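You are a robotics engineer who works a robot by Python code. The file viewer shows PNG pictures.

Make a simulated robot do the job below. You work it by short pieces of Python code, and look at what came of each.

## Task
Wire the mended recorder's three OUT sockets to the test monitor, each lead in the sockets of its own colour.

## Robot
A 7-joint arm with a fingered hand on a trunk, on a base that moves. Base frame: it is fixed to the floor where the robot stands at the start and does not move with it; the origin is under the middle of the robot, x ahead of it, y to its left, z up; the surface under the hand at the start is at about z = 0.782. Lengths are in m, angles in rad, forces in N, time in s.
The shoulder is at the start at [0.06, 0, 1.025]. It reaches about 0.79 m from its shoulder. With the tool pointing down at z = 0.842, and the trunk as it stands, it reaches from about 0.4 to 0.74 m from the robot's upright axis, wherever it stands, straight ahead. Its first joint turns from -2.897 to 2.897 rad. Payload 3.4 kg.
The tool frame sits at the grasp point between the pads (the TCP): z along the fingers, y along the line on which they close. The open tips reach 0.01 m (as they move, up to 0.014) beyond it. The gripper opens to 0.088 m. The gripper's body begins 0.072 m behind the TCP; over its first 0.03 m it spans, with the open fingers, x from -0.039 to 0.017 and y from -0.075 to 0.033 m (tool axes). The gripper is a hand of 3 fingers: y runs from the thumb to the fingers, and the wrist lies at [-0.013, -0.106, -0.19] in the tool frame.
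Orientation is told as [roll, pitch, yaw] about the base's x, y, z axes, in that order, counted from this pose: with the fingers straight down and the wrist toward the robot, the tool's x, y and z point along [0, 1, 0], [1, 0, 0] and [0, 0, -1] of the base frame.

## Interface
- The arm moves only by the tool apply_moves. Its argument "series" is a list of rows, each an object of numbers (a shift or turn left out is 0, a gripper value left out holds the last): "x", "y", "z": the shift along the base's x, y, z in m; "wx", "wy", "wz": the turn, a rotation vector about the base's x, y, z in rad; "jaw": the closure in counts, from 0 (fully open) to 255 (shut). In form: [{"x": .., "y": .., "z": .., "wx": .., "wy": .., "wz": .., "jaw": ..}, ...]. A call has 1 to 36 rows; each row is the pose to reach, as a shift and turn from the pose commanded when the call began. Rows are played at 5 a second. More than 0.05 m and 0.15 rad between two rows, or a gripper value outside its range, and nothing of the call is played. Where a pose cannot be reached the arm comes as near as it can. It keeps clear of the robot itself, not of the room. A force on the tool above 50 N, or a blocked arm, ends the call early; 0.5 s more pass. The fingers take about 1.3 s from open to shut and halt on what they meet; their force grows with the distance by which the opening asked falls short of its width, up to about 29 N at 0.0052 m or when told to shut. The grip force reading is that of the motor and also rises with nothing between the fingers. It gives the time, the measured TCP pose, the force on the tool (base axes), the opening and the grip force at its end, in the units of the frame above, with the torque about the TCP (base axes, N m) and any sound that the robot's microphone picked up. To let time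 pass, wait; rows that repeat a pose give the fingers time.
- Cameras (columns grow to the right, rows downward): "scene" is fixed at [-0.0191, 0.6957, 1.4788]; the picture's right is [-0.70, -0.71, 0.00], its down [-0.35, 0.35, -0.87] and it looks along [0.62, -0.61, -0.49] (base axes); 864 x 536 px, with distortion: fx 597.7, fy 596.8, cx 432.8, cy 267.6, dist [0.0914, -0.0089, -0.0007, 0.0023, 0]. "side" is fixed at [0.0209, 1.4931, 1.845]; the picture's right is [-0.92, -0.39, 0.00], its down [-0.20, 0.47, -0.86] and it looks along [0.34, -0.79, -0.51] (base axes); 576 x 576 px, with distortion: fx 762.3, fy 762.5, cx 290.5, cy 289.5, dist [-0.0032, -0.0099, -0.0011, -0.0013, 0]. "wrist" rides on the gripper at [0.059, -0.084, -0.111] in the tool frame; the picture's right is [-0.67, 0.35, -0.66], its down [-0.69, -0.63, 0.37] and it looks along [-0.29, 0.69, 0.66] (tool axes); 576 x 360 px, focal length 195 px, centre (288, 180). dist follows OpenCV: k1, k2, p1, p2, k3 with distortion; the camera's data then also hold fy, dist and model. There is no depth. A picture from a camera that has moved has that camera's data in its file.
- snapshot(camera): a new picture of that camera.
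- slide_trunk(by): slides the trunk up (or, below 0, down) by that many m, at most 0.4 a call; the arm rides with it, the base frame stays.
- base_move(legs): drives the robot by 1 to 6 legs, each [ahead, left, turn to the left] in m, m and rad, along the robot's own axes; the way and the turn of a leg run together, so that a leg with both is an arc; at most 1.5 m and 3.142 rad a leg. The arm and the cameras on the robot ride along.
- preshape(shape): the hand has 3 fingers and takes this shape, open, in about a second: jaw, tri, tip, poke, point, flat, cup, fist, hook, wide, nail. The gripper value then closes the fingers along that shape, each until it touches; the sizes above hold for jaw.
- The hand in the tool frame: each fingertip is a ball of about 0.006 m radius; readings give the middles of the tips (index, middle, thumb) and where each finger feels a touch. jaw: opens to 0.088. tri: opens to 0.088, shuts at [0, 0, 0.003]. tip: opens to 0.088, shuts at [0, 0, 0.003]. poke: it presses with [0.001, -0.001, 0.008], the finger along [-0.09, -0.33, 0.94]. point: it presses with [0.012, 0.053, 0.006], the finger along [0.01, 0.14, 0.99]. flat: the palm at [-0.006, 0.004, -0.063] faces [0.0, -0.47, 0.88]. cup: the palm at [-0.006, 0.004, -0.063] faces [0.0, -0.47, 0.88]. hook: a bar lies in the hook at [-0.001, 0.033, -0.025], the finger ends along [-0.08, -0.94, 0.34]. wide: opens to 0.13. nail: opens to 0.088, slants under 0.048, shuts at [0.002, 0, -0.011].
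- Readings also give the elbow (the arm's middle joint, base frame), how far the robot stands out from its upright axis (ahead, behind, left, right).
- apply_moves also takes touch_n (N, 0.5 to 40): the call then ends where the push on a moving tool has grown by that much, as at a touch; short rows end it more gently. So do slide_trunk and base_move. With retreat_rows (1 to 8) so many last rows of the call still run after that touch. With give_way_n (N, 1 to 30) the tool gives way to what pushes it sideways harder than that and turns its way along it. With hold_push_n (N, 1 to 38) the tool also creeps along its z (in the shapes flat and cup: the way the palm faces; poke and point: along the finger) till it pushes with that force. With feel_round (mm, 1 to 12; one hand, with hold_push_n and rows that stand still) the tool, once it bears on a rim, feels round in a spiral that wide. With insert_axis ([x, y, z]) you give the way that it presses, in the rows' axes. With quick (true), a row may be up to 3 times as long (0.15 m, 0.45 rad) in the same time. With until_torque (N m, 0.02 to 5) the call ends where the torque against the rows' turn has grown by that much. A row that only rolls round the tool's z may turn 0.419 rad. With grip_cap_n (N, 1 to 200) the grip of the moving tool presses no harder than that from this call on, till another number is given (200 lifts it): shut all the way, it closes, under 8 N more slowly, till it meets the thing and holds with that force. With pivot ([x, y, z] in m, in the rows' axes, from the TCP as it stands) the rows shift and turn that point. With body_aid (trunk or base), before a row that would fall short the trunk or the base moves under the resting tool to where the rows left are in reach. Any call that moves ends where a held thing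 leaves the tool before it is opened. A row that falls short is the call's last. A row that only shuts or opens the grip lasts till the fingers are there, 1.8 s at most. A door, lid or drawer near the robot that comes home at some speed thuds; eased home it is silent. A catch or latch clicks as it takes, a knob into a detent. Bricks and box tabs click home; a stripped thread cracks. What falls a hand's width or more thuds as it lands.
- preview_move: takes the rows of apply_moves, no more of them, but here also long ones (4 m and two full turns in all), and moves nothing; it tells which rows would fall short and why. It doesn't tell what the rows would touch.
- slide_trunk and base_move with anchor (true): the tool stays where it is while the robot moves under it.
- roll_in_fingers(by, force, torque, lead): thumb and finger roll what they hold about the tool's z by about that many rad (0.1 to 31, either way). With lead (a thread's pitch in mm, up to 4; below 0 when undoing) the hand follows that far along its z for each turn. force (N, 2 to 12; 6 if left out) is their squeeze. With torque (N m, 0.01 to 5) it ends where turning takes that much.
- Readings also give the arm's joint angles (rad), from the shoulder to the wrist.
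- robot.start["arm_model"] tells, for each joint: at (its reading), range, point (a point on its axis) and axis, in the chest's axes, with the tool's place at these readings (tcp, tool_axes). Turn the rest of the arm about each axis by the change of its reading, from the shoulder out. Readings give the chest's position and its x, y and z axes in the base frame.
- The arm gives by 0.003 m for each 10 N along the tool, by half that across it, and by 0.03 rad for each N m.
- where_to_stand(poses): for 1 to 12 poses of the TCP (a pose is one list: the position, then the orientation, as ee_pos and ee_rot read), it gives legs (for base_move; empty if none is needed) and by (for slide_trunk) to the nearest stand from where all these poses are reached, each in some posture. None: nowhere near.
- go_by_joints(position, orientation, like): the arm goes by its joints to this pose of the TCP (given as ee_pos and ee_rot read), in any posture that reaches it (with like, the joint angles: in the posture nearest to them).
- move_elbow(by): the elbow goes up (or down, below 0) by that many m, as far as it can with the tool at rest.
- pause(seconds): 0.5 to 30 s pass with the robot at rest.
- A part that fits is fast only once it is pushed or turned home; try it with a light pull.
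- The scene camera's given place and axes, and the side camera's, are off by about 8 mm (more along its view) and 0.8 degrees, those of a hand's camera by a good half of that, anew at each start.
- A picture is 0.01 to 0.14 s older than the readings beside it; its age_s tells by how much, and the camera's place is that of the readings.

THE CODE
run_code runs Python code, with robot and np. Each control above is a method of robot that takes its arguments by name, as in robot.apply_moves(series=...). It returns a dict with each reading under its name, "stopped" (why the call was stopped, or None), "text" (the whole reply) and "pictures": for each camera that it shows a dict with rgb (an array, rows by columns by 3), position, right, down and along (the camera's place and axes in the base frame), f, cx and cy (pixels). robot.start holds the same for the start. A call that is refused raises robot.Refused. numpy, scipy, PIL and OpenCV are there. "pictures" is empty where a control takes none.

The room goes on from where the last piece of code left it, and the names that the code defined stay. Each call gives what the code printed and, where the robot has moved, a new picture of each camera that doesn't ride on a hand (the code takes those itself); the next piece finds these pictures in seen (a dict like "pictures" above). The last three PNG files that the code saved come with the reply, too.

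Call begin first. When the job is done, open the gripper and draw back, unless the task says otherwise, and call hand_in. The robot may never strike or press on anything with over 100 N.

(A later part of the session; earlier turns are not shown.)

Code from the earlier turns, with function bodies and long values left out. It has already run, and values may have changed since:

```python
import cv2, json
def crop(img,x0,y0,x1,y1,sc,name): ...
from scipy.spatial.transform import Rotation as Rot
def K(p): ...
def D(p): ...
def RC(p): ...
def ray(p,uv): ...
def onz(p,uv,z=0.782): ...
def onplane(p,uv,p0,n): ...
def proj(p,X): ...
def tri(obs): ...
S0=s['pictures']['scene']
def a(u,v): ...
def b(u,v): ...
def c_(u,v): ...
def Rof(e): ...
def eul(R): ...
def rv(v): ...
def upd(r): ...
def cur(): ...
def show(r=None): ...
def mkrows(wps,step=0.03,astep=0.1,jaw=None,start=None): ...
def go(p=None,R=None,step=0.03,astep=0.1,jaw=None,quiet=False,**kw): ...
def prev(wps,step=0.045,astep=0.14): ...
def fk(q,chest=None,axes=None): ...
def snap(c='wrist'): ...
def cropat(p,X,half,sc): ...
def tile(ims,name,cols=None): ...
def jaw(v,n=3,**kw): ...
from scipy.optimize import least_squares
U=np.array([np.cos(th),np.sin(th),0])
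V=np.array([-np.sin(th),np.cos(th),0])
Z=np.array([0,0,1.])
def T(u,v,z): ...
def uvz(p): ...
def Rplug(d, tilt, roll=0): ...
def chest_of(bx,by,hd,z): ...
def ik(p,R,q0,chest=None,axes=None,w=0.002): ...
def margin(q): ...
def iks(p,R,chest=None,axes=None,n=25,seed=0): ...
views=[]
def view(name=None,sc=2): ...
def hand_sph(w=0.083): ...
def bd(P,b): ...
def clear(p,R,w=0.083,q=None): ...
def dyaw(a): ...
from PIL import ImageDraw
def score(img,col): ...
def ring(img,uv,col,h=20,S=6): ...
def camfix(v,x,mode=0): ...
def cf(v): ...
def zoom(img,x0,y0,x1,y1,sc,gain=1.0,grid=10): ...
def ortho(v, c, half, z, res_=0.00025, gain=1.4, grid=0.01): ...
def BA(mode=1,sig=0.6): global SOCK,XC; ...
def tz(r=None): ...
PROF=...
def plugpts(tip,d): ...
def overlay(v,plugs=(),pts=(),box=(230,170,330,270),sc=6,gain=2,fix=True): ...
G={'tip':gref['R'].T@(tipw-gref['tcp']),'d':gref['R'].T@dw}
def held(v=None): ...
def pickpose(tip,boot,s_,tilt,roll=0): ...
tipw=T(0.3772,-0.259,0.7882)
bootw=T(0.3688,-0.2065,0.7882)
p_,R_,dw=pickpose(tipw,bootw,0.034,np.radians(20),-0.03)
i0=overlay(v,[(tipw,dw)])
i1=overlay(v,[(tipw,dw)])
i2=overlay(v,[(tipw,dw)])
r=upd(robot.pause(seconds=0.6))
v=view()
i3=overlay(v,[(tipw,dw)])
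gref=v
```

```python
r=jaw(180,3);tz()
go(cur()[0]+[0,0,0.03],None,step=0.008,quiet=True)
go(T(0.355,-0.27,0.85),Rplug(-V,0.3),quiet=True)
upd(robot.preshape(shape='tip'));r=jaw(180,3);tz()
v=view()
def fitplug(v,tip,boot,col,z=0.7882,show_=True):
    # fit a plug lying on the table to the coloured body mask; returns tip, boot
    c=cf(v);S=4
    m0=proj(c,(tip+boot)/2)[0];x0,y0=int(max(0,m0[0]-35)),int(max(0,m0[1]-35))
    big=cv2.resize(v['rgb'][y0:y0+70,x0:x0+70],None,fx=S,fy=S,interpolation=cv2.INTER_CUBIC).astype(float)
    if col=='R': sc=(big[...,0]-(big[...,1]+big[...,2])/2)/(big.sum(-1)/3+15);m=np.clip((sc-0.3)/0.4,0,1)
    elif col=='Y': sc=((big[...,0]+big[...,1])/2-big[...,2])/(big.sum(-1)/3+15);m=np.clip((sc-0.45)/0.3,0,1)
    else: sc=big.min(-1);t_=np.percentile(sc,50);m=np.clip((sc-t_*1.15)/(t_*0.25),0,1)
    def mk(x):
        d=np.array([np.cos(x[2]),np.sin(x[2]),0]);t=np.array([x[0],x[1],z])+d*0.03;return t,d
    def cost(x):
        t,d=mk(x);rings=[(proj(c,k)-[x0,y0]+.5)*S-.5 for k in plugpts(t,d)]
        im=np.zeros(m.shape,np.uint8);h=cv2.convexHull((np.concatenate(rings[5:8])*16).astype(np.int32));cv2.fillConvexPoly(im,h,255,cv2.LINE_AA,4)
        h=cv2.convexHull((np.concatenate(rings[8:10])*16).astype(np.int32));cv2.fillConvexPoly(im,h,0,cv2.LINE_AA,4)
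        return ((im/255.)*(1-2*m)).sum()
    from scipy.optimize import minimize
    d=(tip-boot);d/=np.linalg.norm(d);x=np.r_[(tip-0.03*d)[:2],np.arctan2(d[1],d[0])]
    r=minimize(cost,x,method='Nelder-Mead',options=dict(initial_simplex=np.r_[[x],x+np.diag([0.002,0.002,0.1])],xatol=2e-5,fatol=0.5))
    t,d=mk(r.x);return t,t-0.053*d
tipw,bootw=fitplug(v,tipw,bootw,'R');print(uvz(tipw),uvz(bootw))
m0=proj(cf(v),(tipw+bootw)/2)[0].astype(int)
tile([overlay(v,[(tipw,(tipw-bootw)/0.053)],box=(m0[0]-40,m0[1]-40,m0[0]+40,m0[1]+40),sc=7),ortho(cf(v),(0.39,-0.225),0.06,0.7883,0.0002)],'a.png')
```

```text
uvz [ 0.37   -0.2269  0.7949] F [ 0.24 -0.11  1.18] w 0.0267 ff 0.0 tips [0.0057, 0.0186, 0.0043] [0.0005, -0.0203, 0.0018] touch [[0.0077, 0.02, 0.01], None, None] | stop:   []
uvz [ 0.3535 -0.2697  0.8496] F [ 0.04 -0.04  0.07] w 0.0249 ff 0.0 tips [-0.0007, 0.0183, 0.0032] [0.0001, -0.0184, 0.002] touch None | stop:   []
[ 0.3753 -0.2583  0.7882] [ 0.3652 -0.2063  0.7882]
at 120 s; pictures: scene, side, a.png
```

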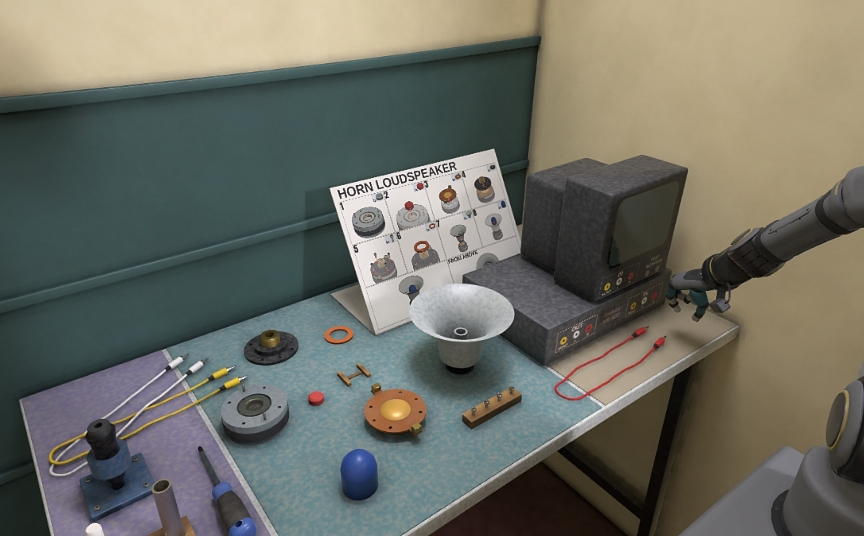

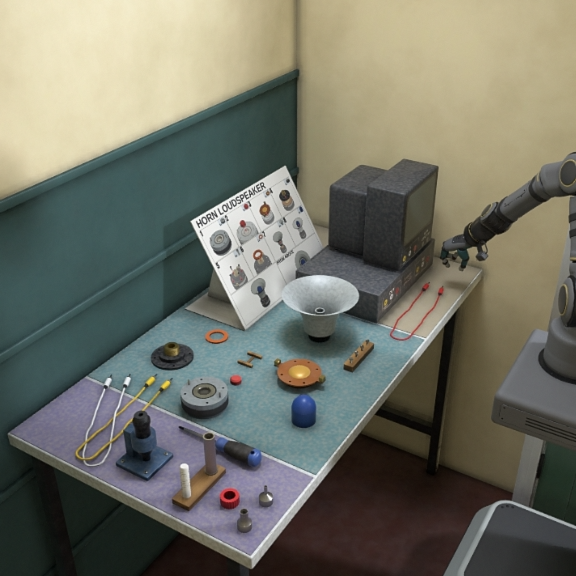

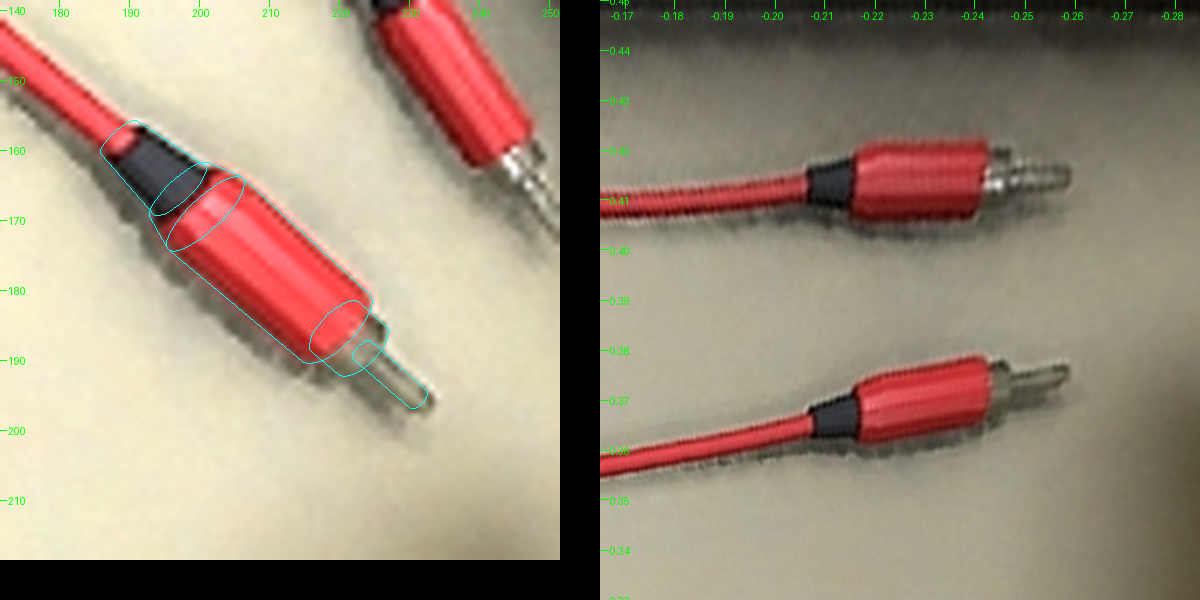

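```python
def goc(p,R,tol=0.0008,n=2,**kw):
    r=go(p,R,quiet=True,**kw)
    for i in range(n):
        if r['stopped']: break
        e=np.linalg.norm(cur()[0]-p);ea=np.linalg.norm(Rot.from_matrix(R@cur()[1].T).as_rotvec()) if R is not None else 0
        if e<tol and ea<0.012: break
        r=go(p,R,quiet=True)
    return r
def pick(tipw,bootw,s_=0.035,tilt=np.radians(35),cap=18,roll=0.0,hover=True):
    global G,gref
    p_,R_,dw=pickpose(tipw,bootw,s_,tilt,roll);p_=p_+R_[:,1]*0.001
    if hover: go(p_+[0,0,0.035],R_,step=0.02,quiet=True);tz()
    goc(p_+[0,0,0.011],R_,step=0.01);tz()
    rows=[dict(z=-0.001*i) for i in range(1,12)]
    upd(robot.apply_moves(series=rows,touch_n=1.5));tz()
    v=view();i1=overlay(v,[(tipw,dw)])
    r=jaw(255,4,grip_cap_n=10);tz()
    r=jaw(255,4,grip_cap_n=cap);tz()
    v=view();i2=overlay(v,[(tipw,dw)]);gref=v
    G={'tip':gref['R'].T@(tipw-gref['tcp']),'d':gref['R'].T@dw};print(G)
    return [i1,i2]
ims=pick(tipw+0.0005*(tipw-bootw)/0.053,bootw)
go(cur()[0]+[0,0,0.03],None,step=0.006,quiet=True);tz()
v=view();ims.append(overlay(v,[held(v)]))
r=upd(robot.pause(seconds=2));tz()
v=view();ims.append(overlay(v,[held(v)]))
tile(ims,'a.png',2)
```

```text
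uvz [ 0.3687 -0.2247  0.821 ] F [-0.81 -0.01  0.  ] w 0.0259 ff 0.0 tips [0.0001, 0.0188, 0.0029] [0.0001, -0.0184, 0.002] touch None | stop:   []
uvz [ 0.3698 -0.2241  0.8004] F [-0.28  0.57  0.1 ] w 0.0259 ff 0.1 tips [0.0001, 0.0188, 0.0029] [0.0001, -0.0184, 0.002] touch None | stop:   []
uvz [ 0.3691 -0.2219  0.7925] F [0.25 0.34 0.4 ] w 0.026 ff 0.1 tips [0.0001, 0.0188, 0.0029] [0.0001, -0.0184, 0.002] touch [[0.0031, 0.0204, 0.01], None, None] | stop: stopped in row 10: the force on the tool changed by as much   []
uvz [ 0.3692 -0.2218  0.7926] F [0.72 0.23 1.58] w 0.0091 ff 8.1 tips [0.0008, 0.008, 0.003] [-0.0006, -0.0108, 0.0019] touch [[0.0009, 0.0058, 0.0043], None, [-0.0002, -0.0063, 0.0017]] | stop:   []
uvz [ 0.3695 -0.2218  0.7926] F [ 0.24 -0.35  2.35] w 0.0073 ff 8.0 tips [0.0008, 0.008, 0.003] [0.0014, -0.0103, 0.0023] touch [[0.0008, 0.005, 0.0031], None, [0.0011, -0.0065, 0.0015]] | stop:   []
{'tip': array([-0.028 , -0.0015,  0.0252]), 'd': array([-0.8156, -0.005 ,  0.5786])}
uvz [ 0.3698 -0.223   0.8229] F [ 0.27 -0.47 -0.1 ] w 0.007 ff 8.4 tips [0.0008, 0.008, 0.003] [0.0025, -0.0111, 0.0021] touch [[0.001, 0.0047, 0.0038], None, [0.002, -0.0065, 0.0024]] | stop:   []
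uvz [ 0.3698 -0.2231  0.8228] F [-0.08  0.24 -0.04] w 0.0083 ff 7.6 tips [0.0004, 0.0087, 0.0027] [0.0, -0.0102, 0.0025] touch [[0.0007, 0.0041, 0.0034], None, [-0.0002, -0.0063, 0.0023]] | stop:   []
at 133 s; pictures: scene, side, a.png
```

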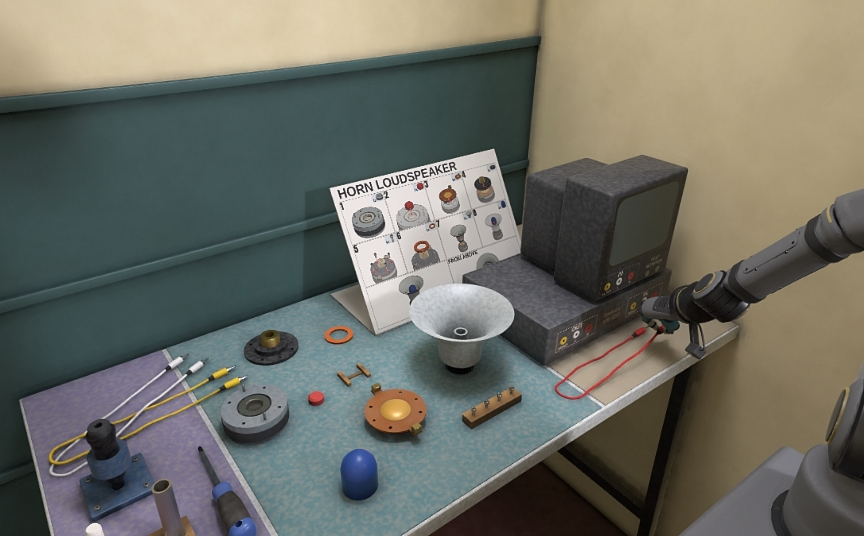

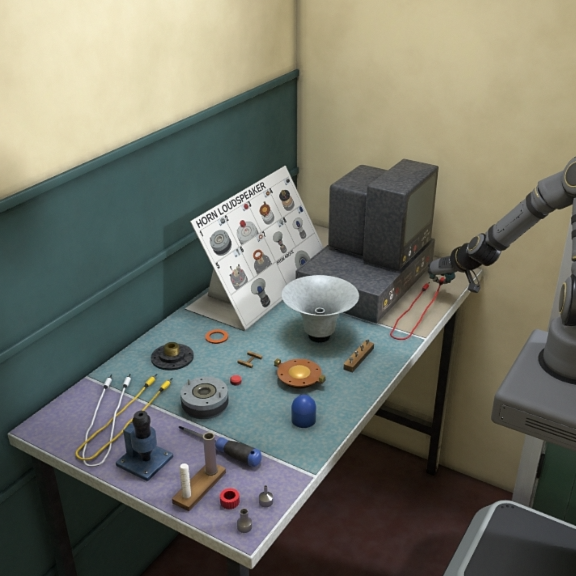

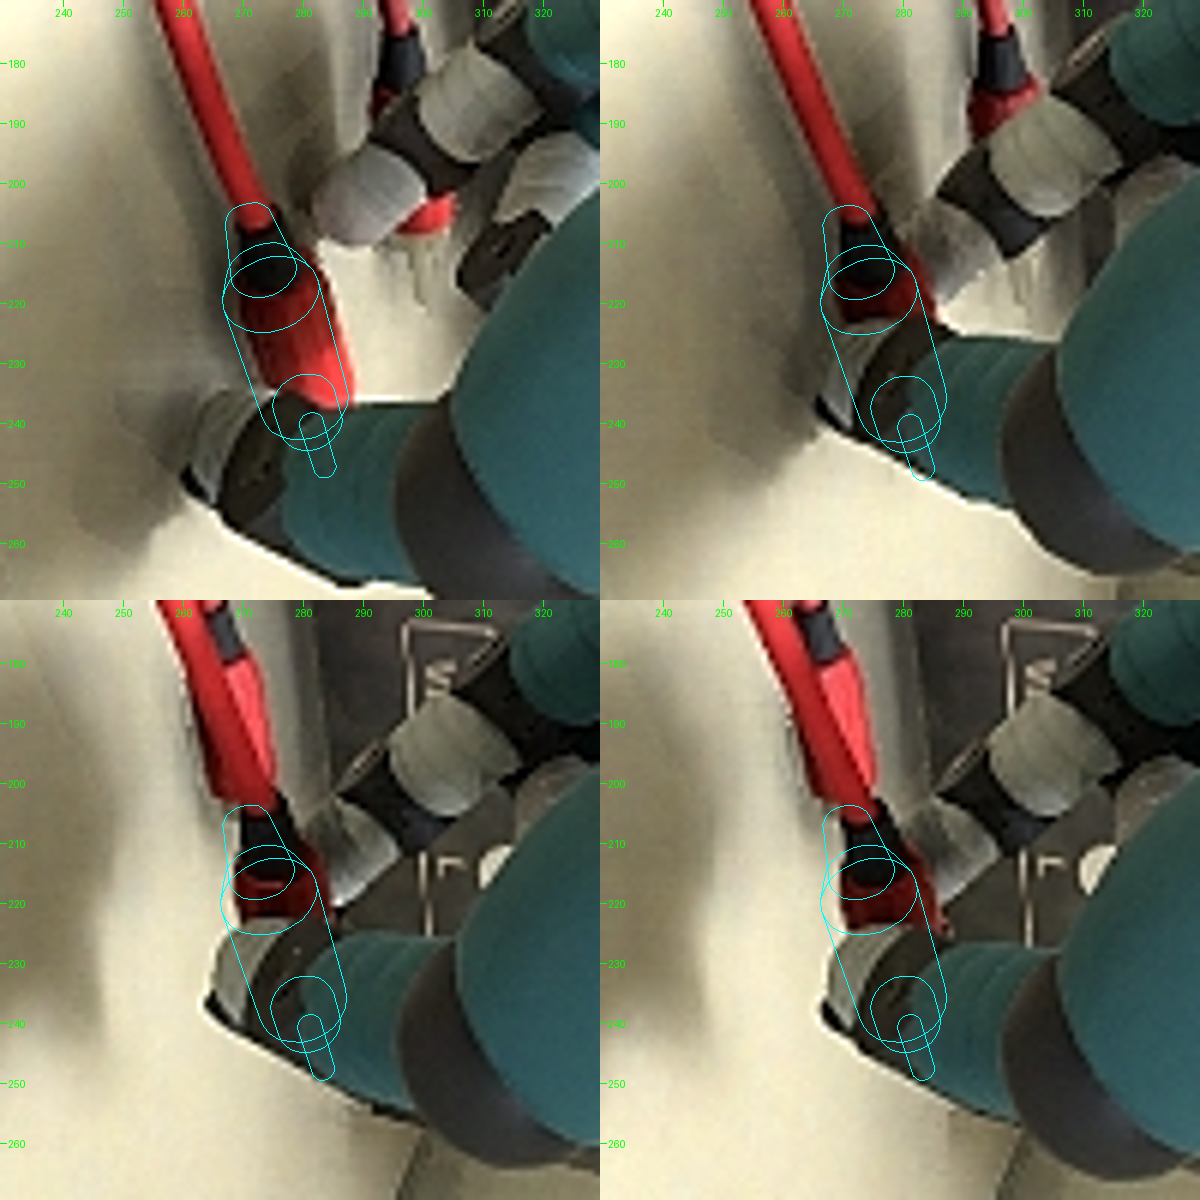

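```python
G['tip']=G['tip']+np.array([-0.0005,0.0005,-0.0012])
def inspose(sock,back,dv=0,dz=0,roll=0):
    # tool pose that puts the held pin's tip 'back' before the socket, axis along U
    d=G['d'];tilt=np.arctan2(d[2],-d[0]);R_=Rplug(U,tilt,roll);dw=R_@d
    ax=np.cross(dw,U);R_=rv(ax/max(np.linalg.norm(ax),1e-9)*np.arcsin(np.linalg.norm(ax)))@R_
    return sock-U*back+V*dv+Z*dz-R_@G['tip'],R_
p_,R_=inspose(SOCK['oR'],0.02)
print(uvz(p_),clear(p_+0.033*U,R_,0.012))
go(T(0.375,-0.19,0.88),Rplug(dyaw(-0.9),np.radians(35)),step=0.015,astep=0.06,quiet=True);tz()
go(p_+[0,0,0.04],R_,step=0.015,astep=0.06,quiet=True);tz()
goc(p_,R_,step=0.01);tz();show()
v=view('b.png')
tile([overlay(v,[held(v)],[SOCK['oR'],SOCK['oW'],SOCK['oY']],box=(220,170,330,300)),cropat(snap('scene'),SOCK['oR'],40,10)],'a.png')
```

```text
[ 0.391  -0.1109  0.8309] {'table': (0.04, 0), 'rec': (0.014, 1), 'mon': (0.032, 3)}
uvz [ 0.3744 -0.1911  0.8808] F [-0.71  0.   -0.1 ] w 0.0082 ff 8.2 tips [0.0004, 0.0087, 0.0027] [0.0008, -0.0092, 0.0017] touch [[0.0014, 0.0048, 0.0028], None, [0.0015, -0.0061, 0.0016]] | stop:   []
uvz [ 0.3922 -0.1095  0.8704] F [-0.03  0.2   0.2 ] w 0.0082 ff 8.6 tips [0.0004, 0.0087, 0.0027] [0.0008, -0.0092, 0.0017] touch [[0.0008, 0.0058, 0.0023], None, [0.001, -0.0062, 0.0016]] | stop:   []
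uvz [ 0.3899 -0.1108  0.8312] F [-0.58 -0.18 -0.7 ] w 0.0082 ff 8.2 tips [0.0004, 0.0087, 0.0027] [0.0008, -0.0092, 0.0017] touch [[0.0007, 0.0049, 0.0031], None, [0.0004, -0.0059, 0.002]] | stop:   []
{'stopped': None, 't': 140.7, 'ee_pos': [0.3704, -0.1646, 0.8312], 'ee_rot': [-0.624, -0.002, 1.44], 'force': [-0.6, -0.1, -0.7], 'ft_torque': [0.0, 0.0, 0.0], 'width': 0.0082, 'finger_force': 8.2, 'joint angles': [1.567, 1.189, 1.206, 1.805, -0.281, 0.745, -2.307], 'elbow': [-0.0301, -0.2103, 1.1096]}
   extra {'touch': [[0.0007, 0.0049, 0.0031], None, [0.0004, -0.0059, 0.002]], "joints allow a turn about the tool's z of": [6.283, -2.269]}
at 141 s; pictures: scene, side, b.png, a.png
```

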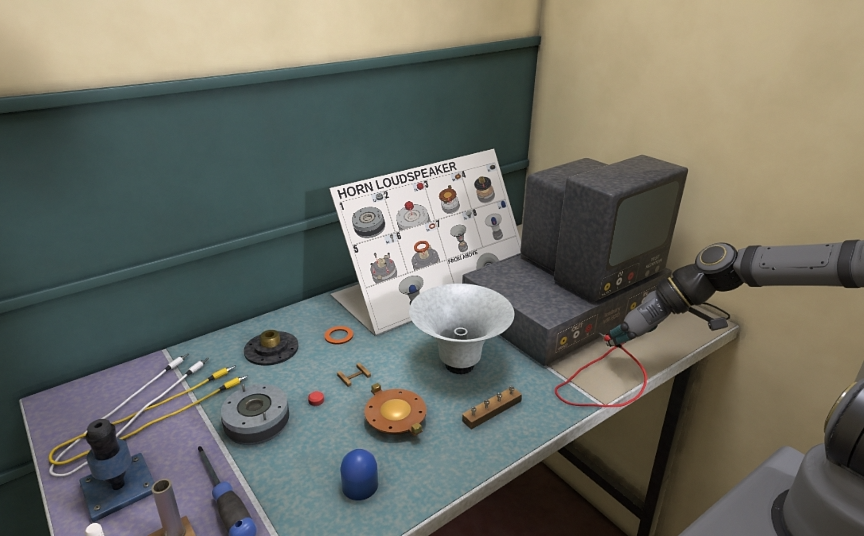

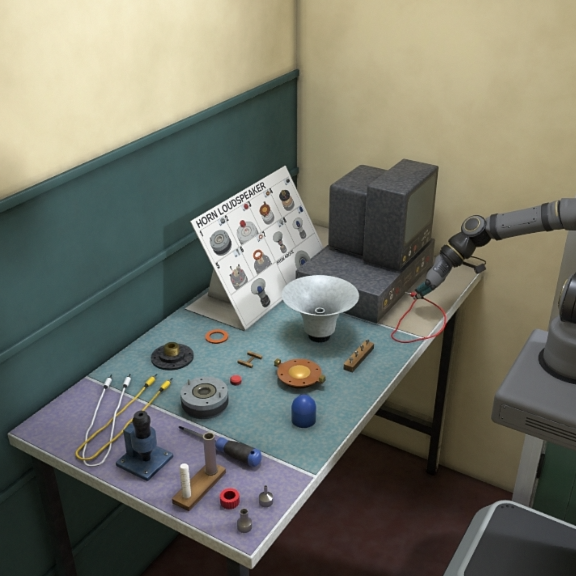

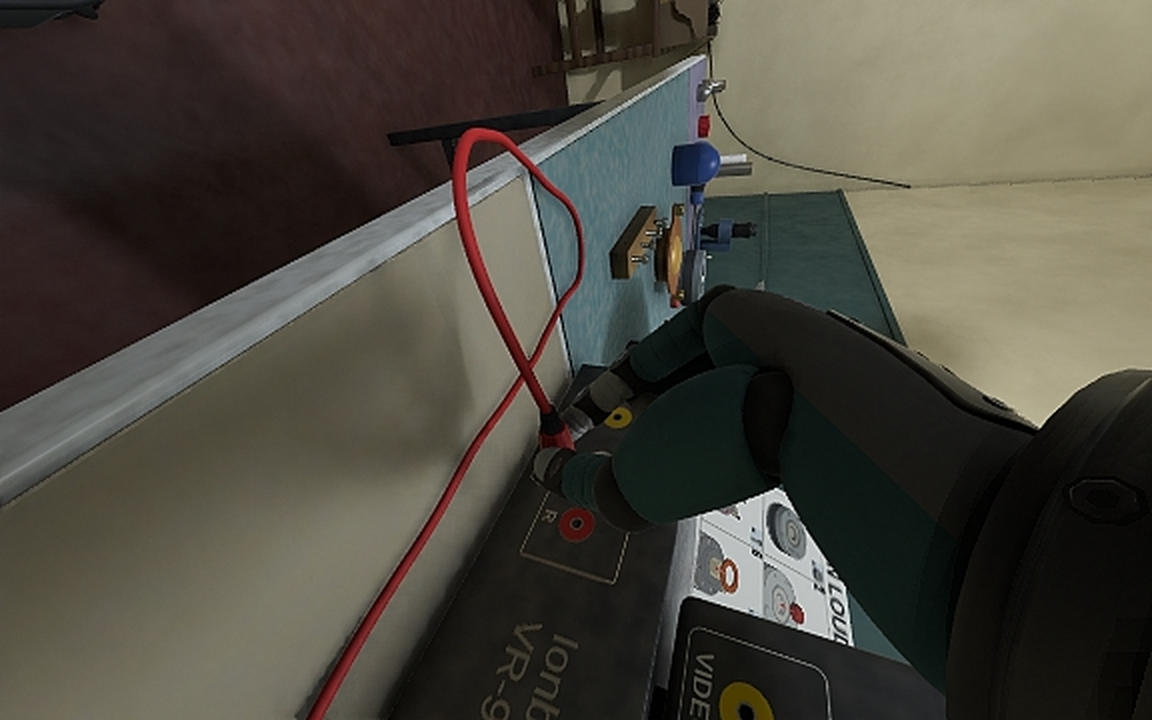

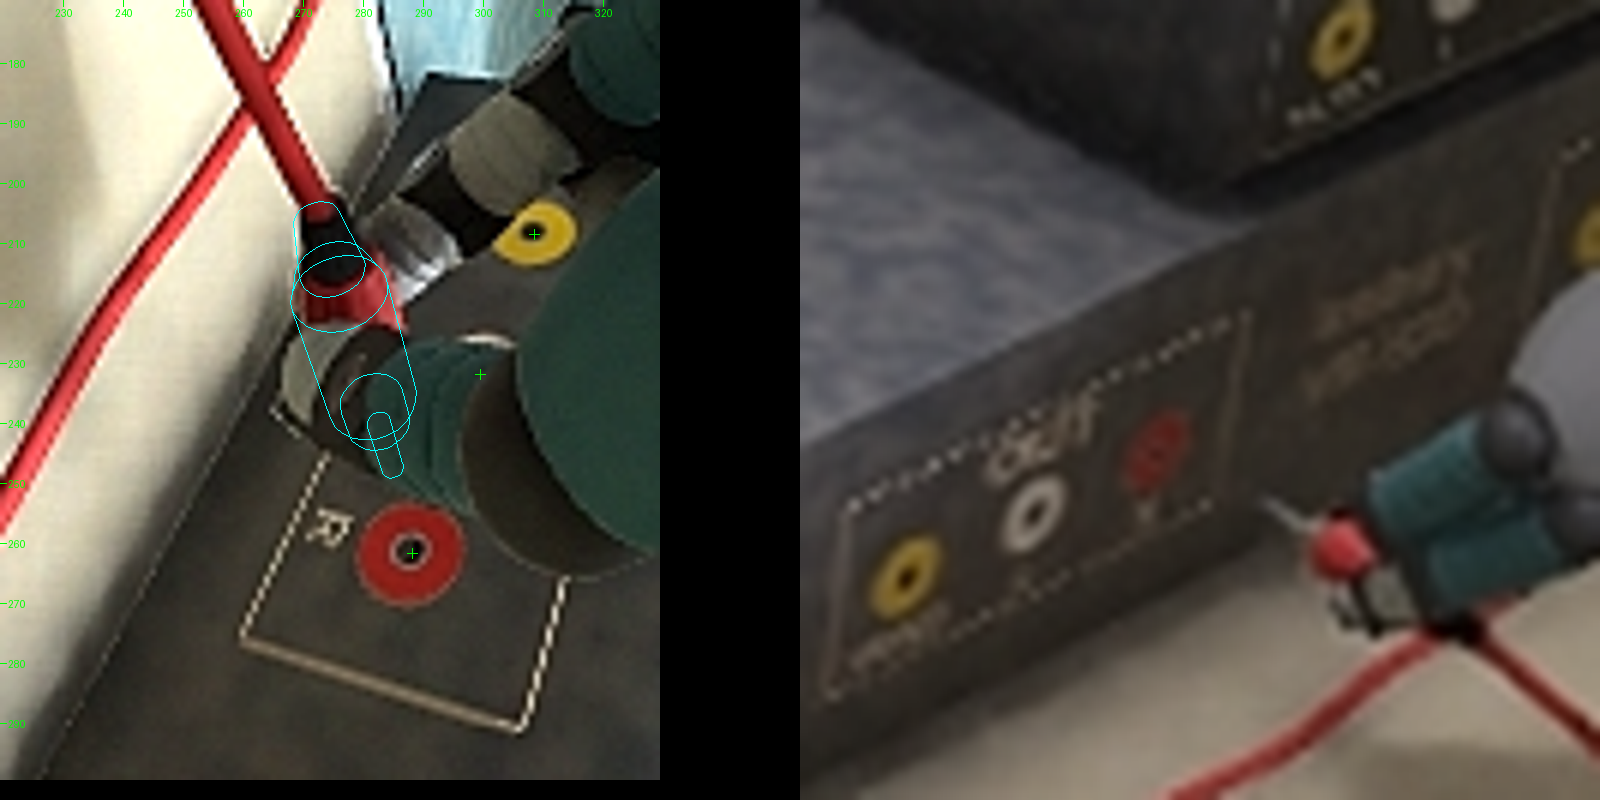

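```python
sobs={}
ims=[]
for n,uv in dict(oY=a(217,553),oW=a(281,523),oR=a(343,491),mY=a(435,284),mW=a(495,257),mR=a(554,231),iY=a(567,380),iW=a(620,352),iR=a(673,326)).items():
    c,im,e=ring(S0['rgb'],uv,n[1],h=12,S=8);sobs[n]=np.array(c);ims.append(im)
def f(x):
    c=camfix(S0,x,0)
    return np.r_[np.ravel([(proj(c,SOCK[n])[0]-sobs[n])/0.2 for n in sobs]),x[:3]/0.008,x[3:]/0.014]
r=least_squares(f,np.zeros(6),x_scale=0.001);XS=r.x;print(XS,(r.fun[:18]*0.2).round(2))
def scene(n=4):
    ps=[snap('scene') for i in range(n)];c=camfix(ps[0],XS,0);c['rgb']=np.mean([p['rgb'] for p in ps],0).astype(np.uint8);return c
def sover(c,X,plugs=(),pts=(),half=25,sc=14,gain=1.8):
    m=proj(c,X)[0].astype(int);return overlay(c,plugs,pts,box=(m[0]-half,m[1]-half,m[0]+half,m[1]+half),sc=sc,gain=gain,fix=False)
c=scene()
t_,d_=held();print(uvz(t_-SOCK['oR']),proj(c,t_))
for ax in (U,V,Z): print(proj(c,t_+0.001*ax)-proj(c,t_))
tile([sover(c,t_,[],[SOCK['oR'],SOCK['oW']]),sover(c,t_,[held()],[SOCK['oR'],SOCK['oW']])],'a.png')
```

```text
[-0.0002 -0.0016 -0.0087  0.0056  0.0067 -0.0016] [-0.04  0.01 -0.12  0.09  0.06 -0.01  0.03 -0.04  0.05 -0.07 -0.04  0.03  0.1  -0.08  0.21  0.04 -0.26  0.03]
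[-0.0211  0.0003  0.0006] [[597.1463 332.8612]]
[[-0.4317 -0.2536]]
[[-0.3558  0.1851]]
[[ 0.0729 -0.4386]]
at 141 s; pictures: a.png
```

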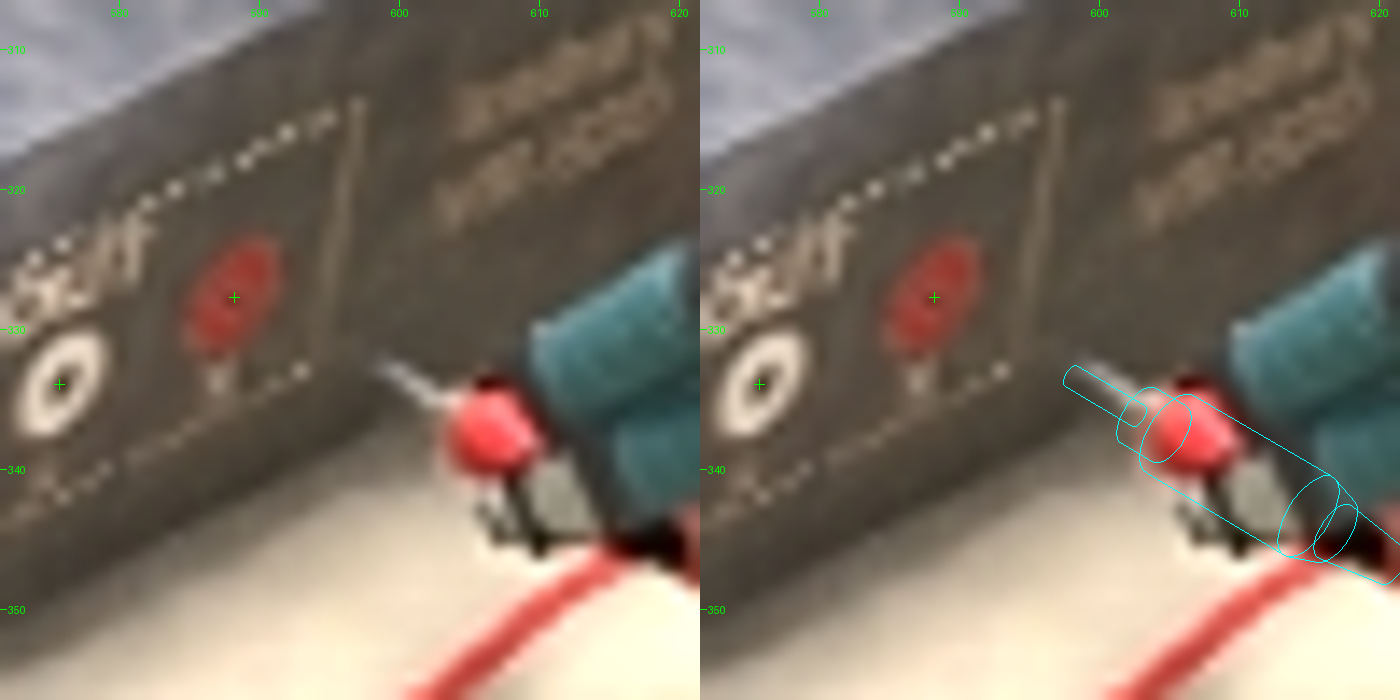

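```python
def adv(dist,touch,step=0.001,d=None,**kw):
    d=U if d is None else d
    n=int(np.ceil(abs(dist)/step));rows=[dict(zip('xyz',map(float,d*dist*i/n))) for i in range(1,n+1)]
    if touch: kw['touch_n']=touch
    r=upd(robot.apply_moves(series=rows,**kw));return r
def rel(n): print('   tip rel',n,(uvz(held()[0]-SOCK[n])*1000).round(1))
def look(n,name='a.png'):
    v=view();c=scene(2)
    ims=[overlay(v,[held(v)],[SOCK[n]],box=(235,175,325,275),sc=7),sover(c,SOCK[n]-0.015*U,[],[SOCK[n]]),]
    tile(ims,name);return ims
p_,R_=inspose(SOCK['oR'],0.007,0.0005,-0.0007)
goc(p_,R_,step=0.005);rel('oR')
r=adv(0.018,2.0);tz();rel('oR')
r=upd(robot.pause(seconds=0.6));tz();rel('oR')
look('oR');
```

```text
tip rel oR [-6.3  0.9 -2.3]
uvz [ 0.4148 -0.1121  0.8296] F [-0.59 -0.08 -0.6 ] w 0.0085 ff 8.8 tips [0.0007, 0.0084, 0.0032] [0.0004, -0.011, 0.0019] touch [[0.0016, 0.0054, 0.0032], None, [0.0015, -0.0076, 0.0017]] | stop: stopped in row 14: the force on the tool changed by as much   []
   tip rel oR [ 3.8 -1.  -1.5]
uvz [ 0.4146 -0.1121  0.8296] F [-0.05 -0.38 -0.07] w 0.0085 ff 8.9 tips [0.0007, 0.0084, 0.0032] [0.0004, -0.011, 0.0019] touch [[0.0008, 0.0055, 0.003], None, [0.0013, -0.0077, 0.0025]] | stop:   []
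   tip rel oR [ 3.6 -1.  -1.5]
at 147 s; pictures: scene, side, a.png
```

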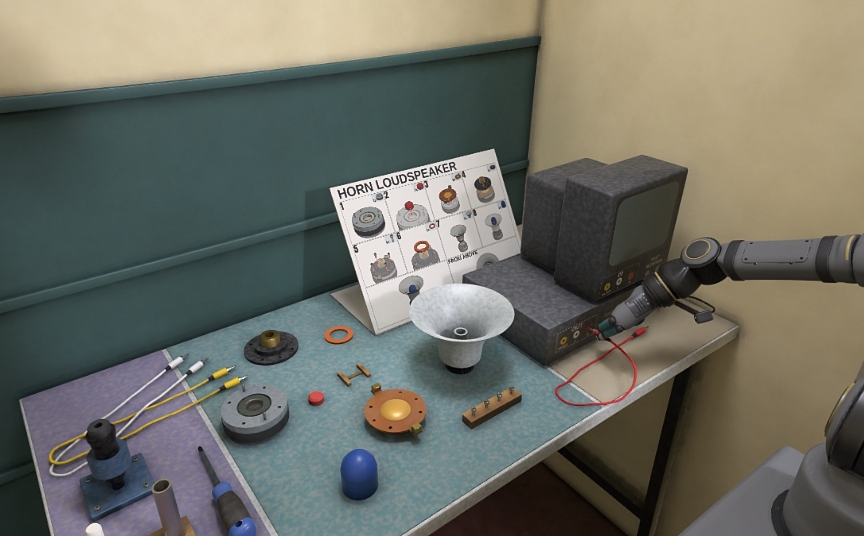

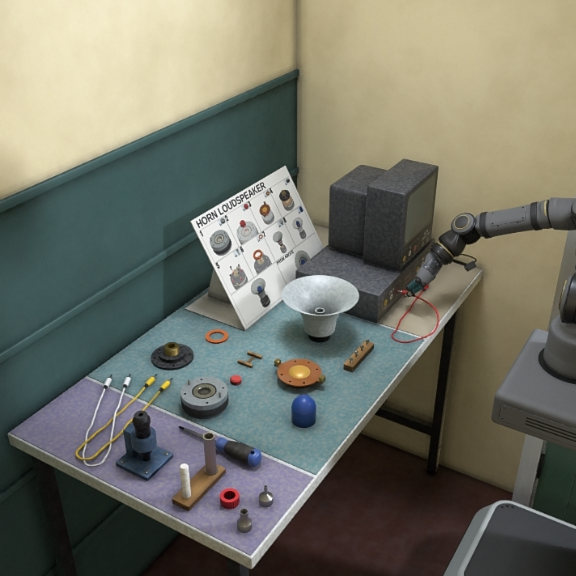

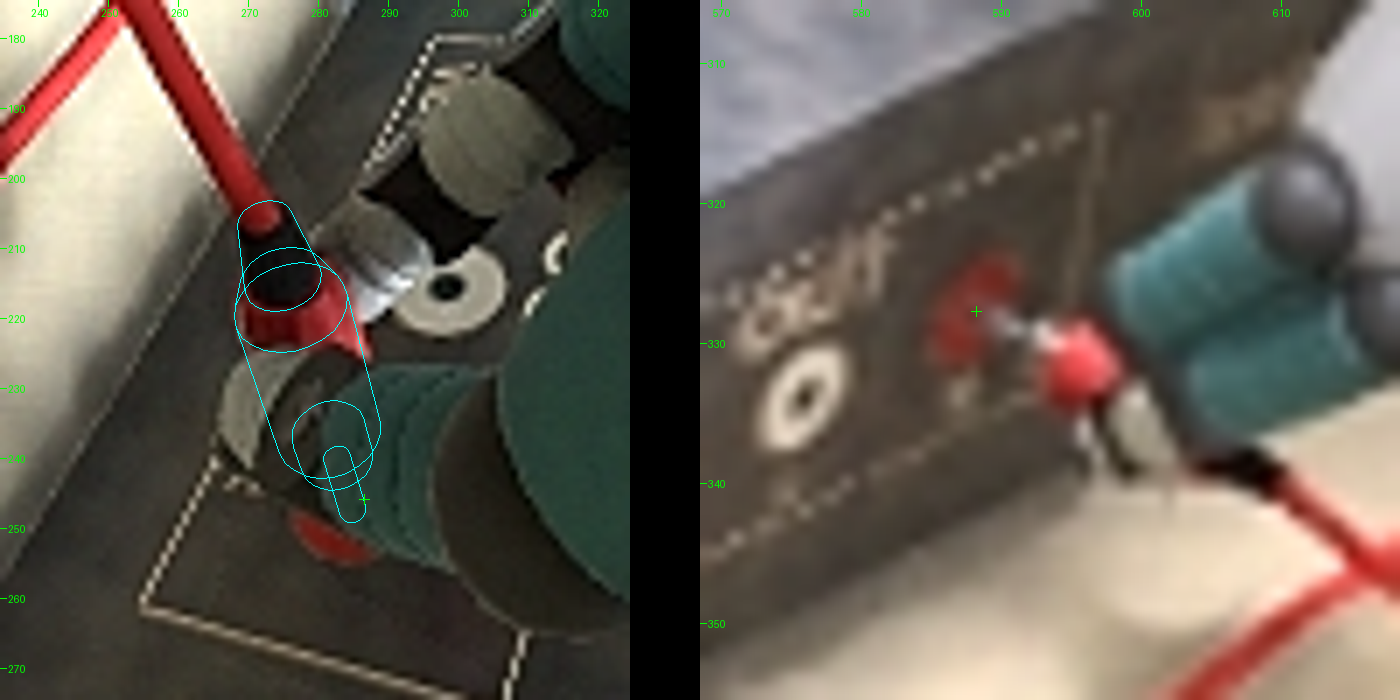

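```python
r=adv(0.012,4.0);tz();rel('oR')
r=upd(robot.pause(seconds=0.6));tz();rel('oR')
look('oR');
```

```text
uvz [ 0.4186 -0.1112  0.8308] F [-0.88  0.48  0.  ] w 0.0071 ff 18.4 tips [0.0007, 0.0084, 0.0032] [-0.0001, -0.0101, 0.0018] touch [[0.001, 0.0039, 0.0031], None, [0.0012, -0.0061, 0.0021]] | stop: stopped in row 7: the force on the tool changed by as much a  []
   tip rel oR [ 7.6 -0.1 -0.3]
uvz [ 0.4183 -0.1112  0.8308] F [-0.42  0.   -0.05] w 0.008 ff 8.1 tips [0.0007, 0.0084, 0.0032] [-0.0001, -0.0101, 0.0018] touch [[0.0008, 0.0048, 0.0031], None, [0.0003, -0.0056, 0.0017]] | stop:   []
   tip rel oR [ 7.3 -0.1 -0.3]
at 149 s; pictures: scene, side, a.png
```

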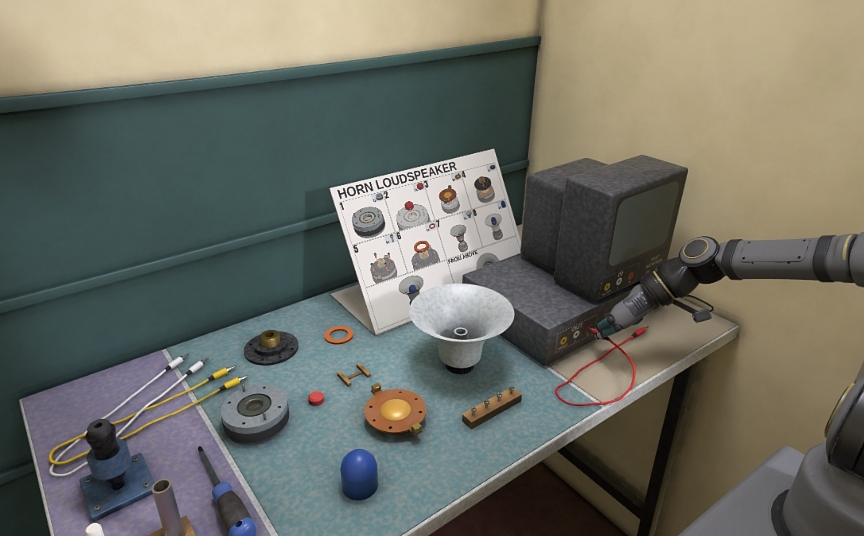

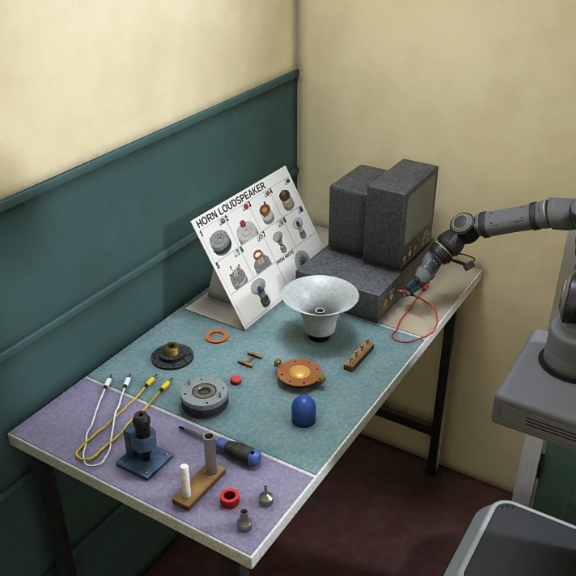

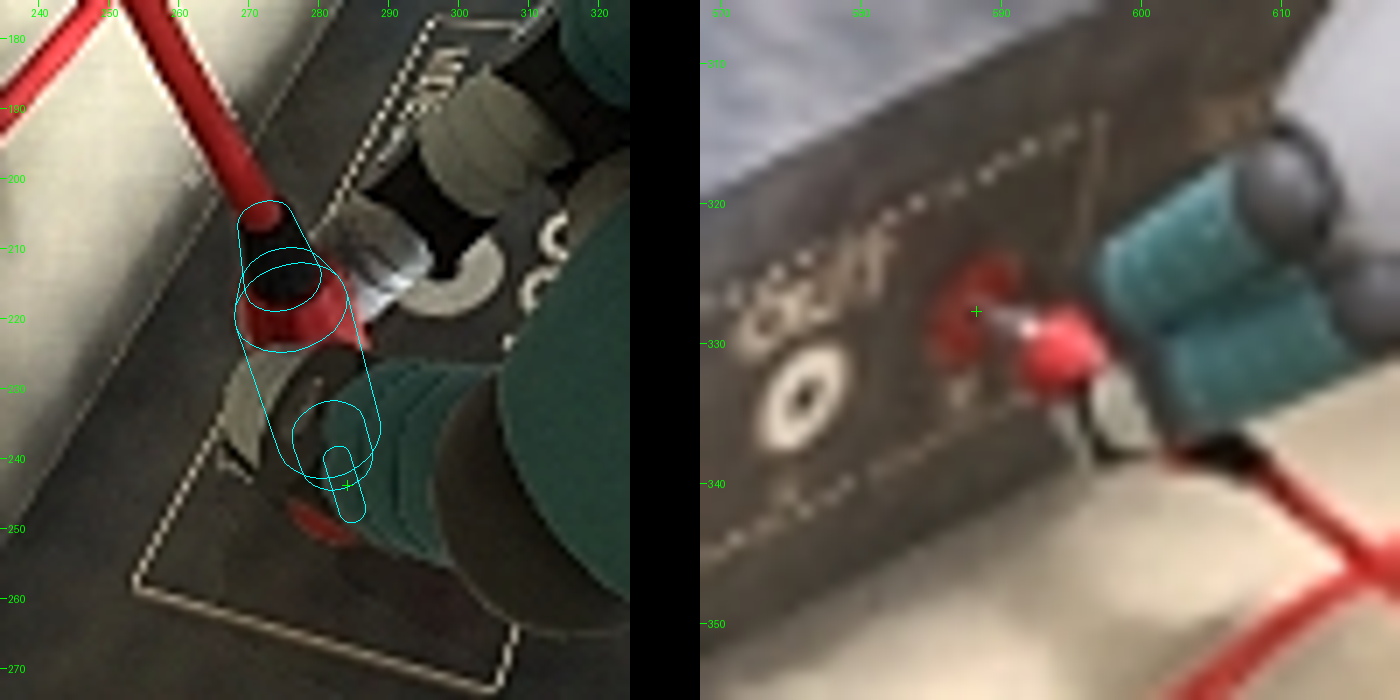

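```python
r=adv(0.012,8.0);tz();rel('oR');print(r['text'])
r=upd(robot.pause(seconds=0.6));tz();rel('oR')
look('oR');
```

```text
uvz [ 0.4238 -0.1108  0.8309] F [-3.52 -0.8   0.5 ] w 0.0072 ff 17.4 tips [0.0019, 0.0079, 0.0035] [0.0009, -0.0097, 0.0021] touch [[0.0021, 0.0045, 0.0028], None, [0.0013, -0.0056, 0.0022]] | stop: stopped in row 11: the force on the tool changed by as much   []
   tip rel oR [12.8  0.4 -0.2]
t: 151.8
ee_pos: [0.404, -0.1694, 0.8309]
ee_rot: [-0.611, 0.001, 1.443]
force: [-3.6, -0.3, 0.5]
ft_torque: [-0.02, 0.02, -0.05]
width: 0.0072
finger_force: 17.4
shape: tip
fingertips: [[0.0019, 0.0079, 0.0035], [-0.0068, -0.0019, -0.0488], [0.0009, -0.0097, 0.0021]]
touch: [[0.0021, 0.0045, 0.0028], -, [0.0013, -0.0056, 0.0022]]
joint angles: [1.436, 1.218, 1.182, 1.662, -0.283, 0.777, -2.278]
elbow: [0.0066, -0.2143, 1.103]
joints allow a turn about the tool's z of: [6.283, -2.094]
trunk travel left (down, up): [-0.498, 0.092]
robot x, y, heading: [-0.0856, 0.0486, -0.145]
stands out: [0.525, 0.276, 0.281, 0.324]
chest position: [-0.0864, 0.0452, 1.0245]
chest axes: [[0.9899, -0.1421, 0.0008], [0.1421, 0.9899, 0.0001], [-0.0008, 0.0, 1.0]]
stopped in row 11: the force on the tool changed by as much as was asked; the commanded pose now lies on the row's line, as far along as the tool got
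uvz [ 0.4238 -0.1108  0.8308] F [-4.36 -0.12  0.06] w 0.0072 ff 18.3 tips [0.0019, 0.0079, 0.0035] [0.0009, -0.0097, 0.0021] touch [[0.002, 0.0058, 0.0024], None, [0.0001, -0.0058, 0.002]] | stop:   []
   tip rel oR [12.8  0.4 -0.3]
at 152 s; pictures: scene, side, a.png
```

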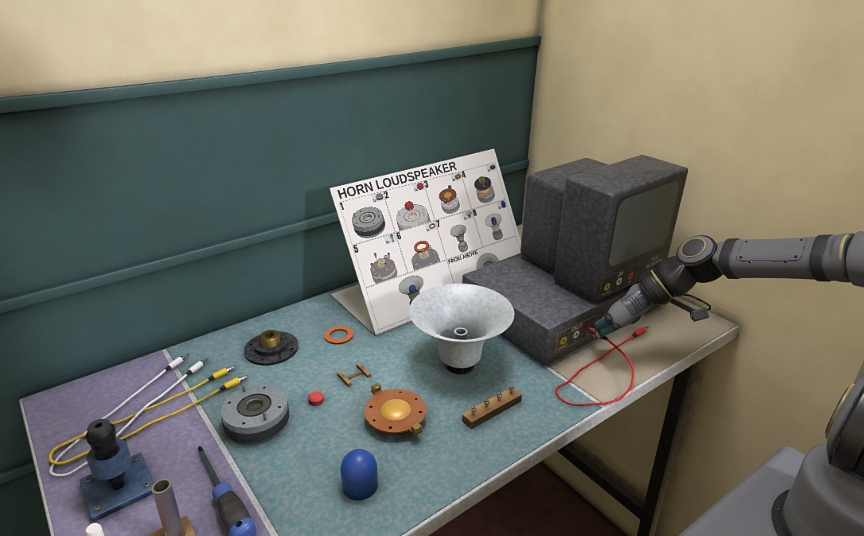

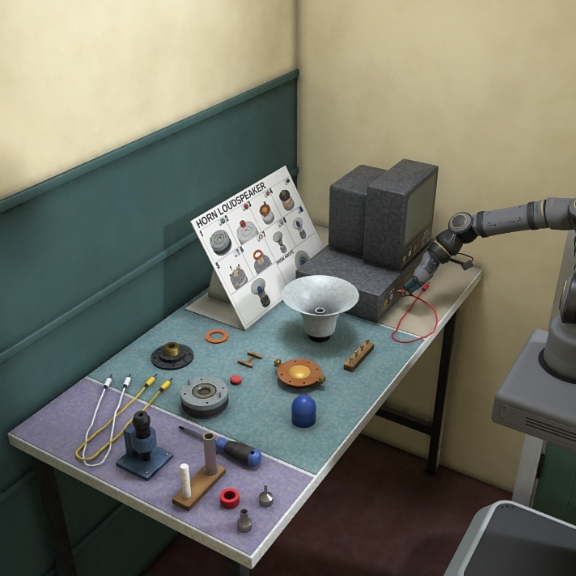

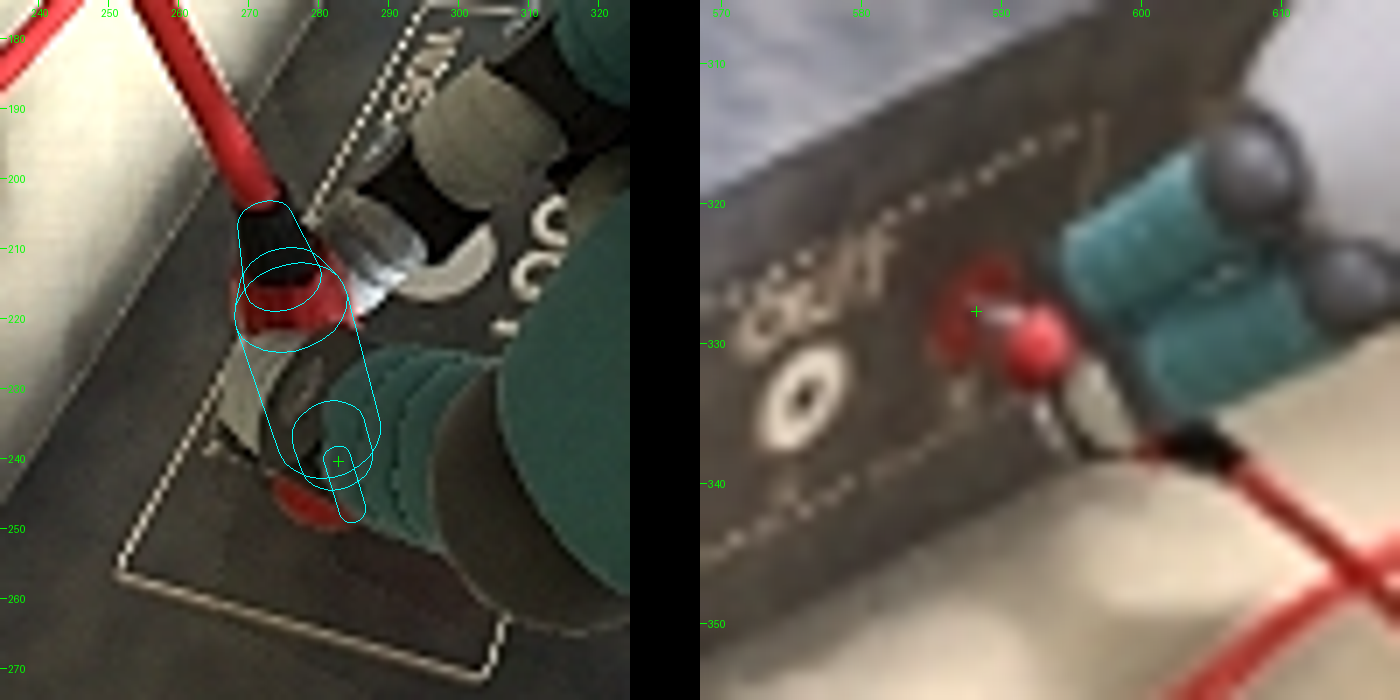

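```python
def look2(n,depth=0.013):
    v=view();c=scene(3);t=SOCK[n]+depth*U
    return [overlay(v,[(t,U)],[SOCK[n]],box=(250,185,310,255),sc=8),sover(c,SOCK[n]-0.015*U,[(t,U)],[],half=20)]
ims=look2('oR')
r=adv(0.008,8.0);tz();rel('oR')
r=upd(robot.pause(seconds=0.6));tz();rel('oR')
ims+=look2('oR');tile(ims,'a.png',2)
```

```text
uvz [ 0.4255 -0.1102  0.8305] F [-3.68 -0.42  0.9 ] w 0.0073 ff 18.1 tips [0.0019, 0.0079, 0.0035] [0.0009, -0.0097, 0.0021] touch [[0.0018, 0.0051, 0.0034], None, [0.0012, -0.0061, 0.0025]] | stop: stopped in row 7: the force on the tool changed by as much a  []
   tip rel oR [14.4  0.9 -0.6]
uvz [ 0.4254 -0.1103  0.8304] F [-2.8  -0.87  0.58] w 0.0073 ff 18.1 tips [0.0019, 0.0079, 0.0035] [0.0009, -0.0097, 0.0021] touch [[0.0019, 0.0049, 0.0032], None, [0.0011, -0.0062, 0.0022]] | stop:   []
   tip rel oR [14.3  0.8 -0.7]
at 155 s; pictures: scene, side, a.png
```

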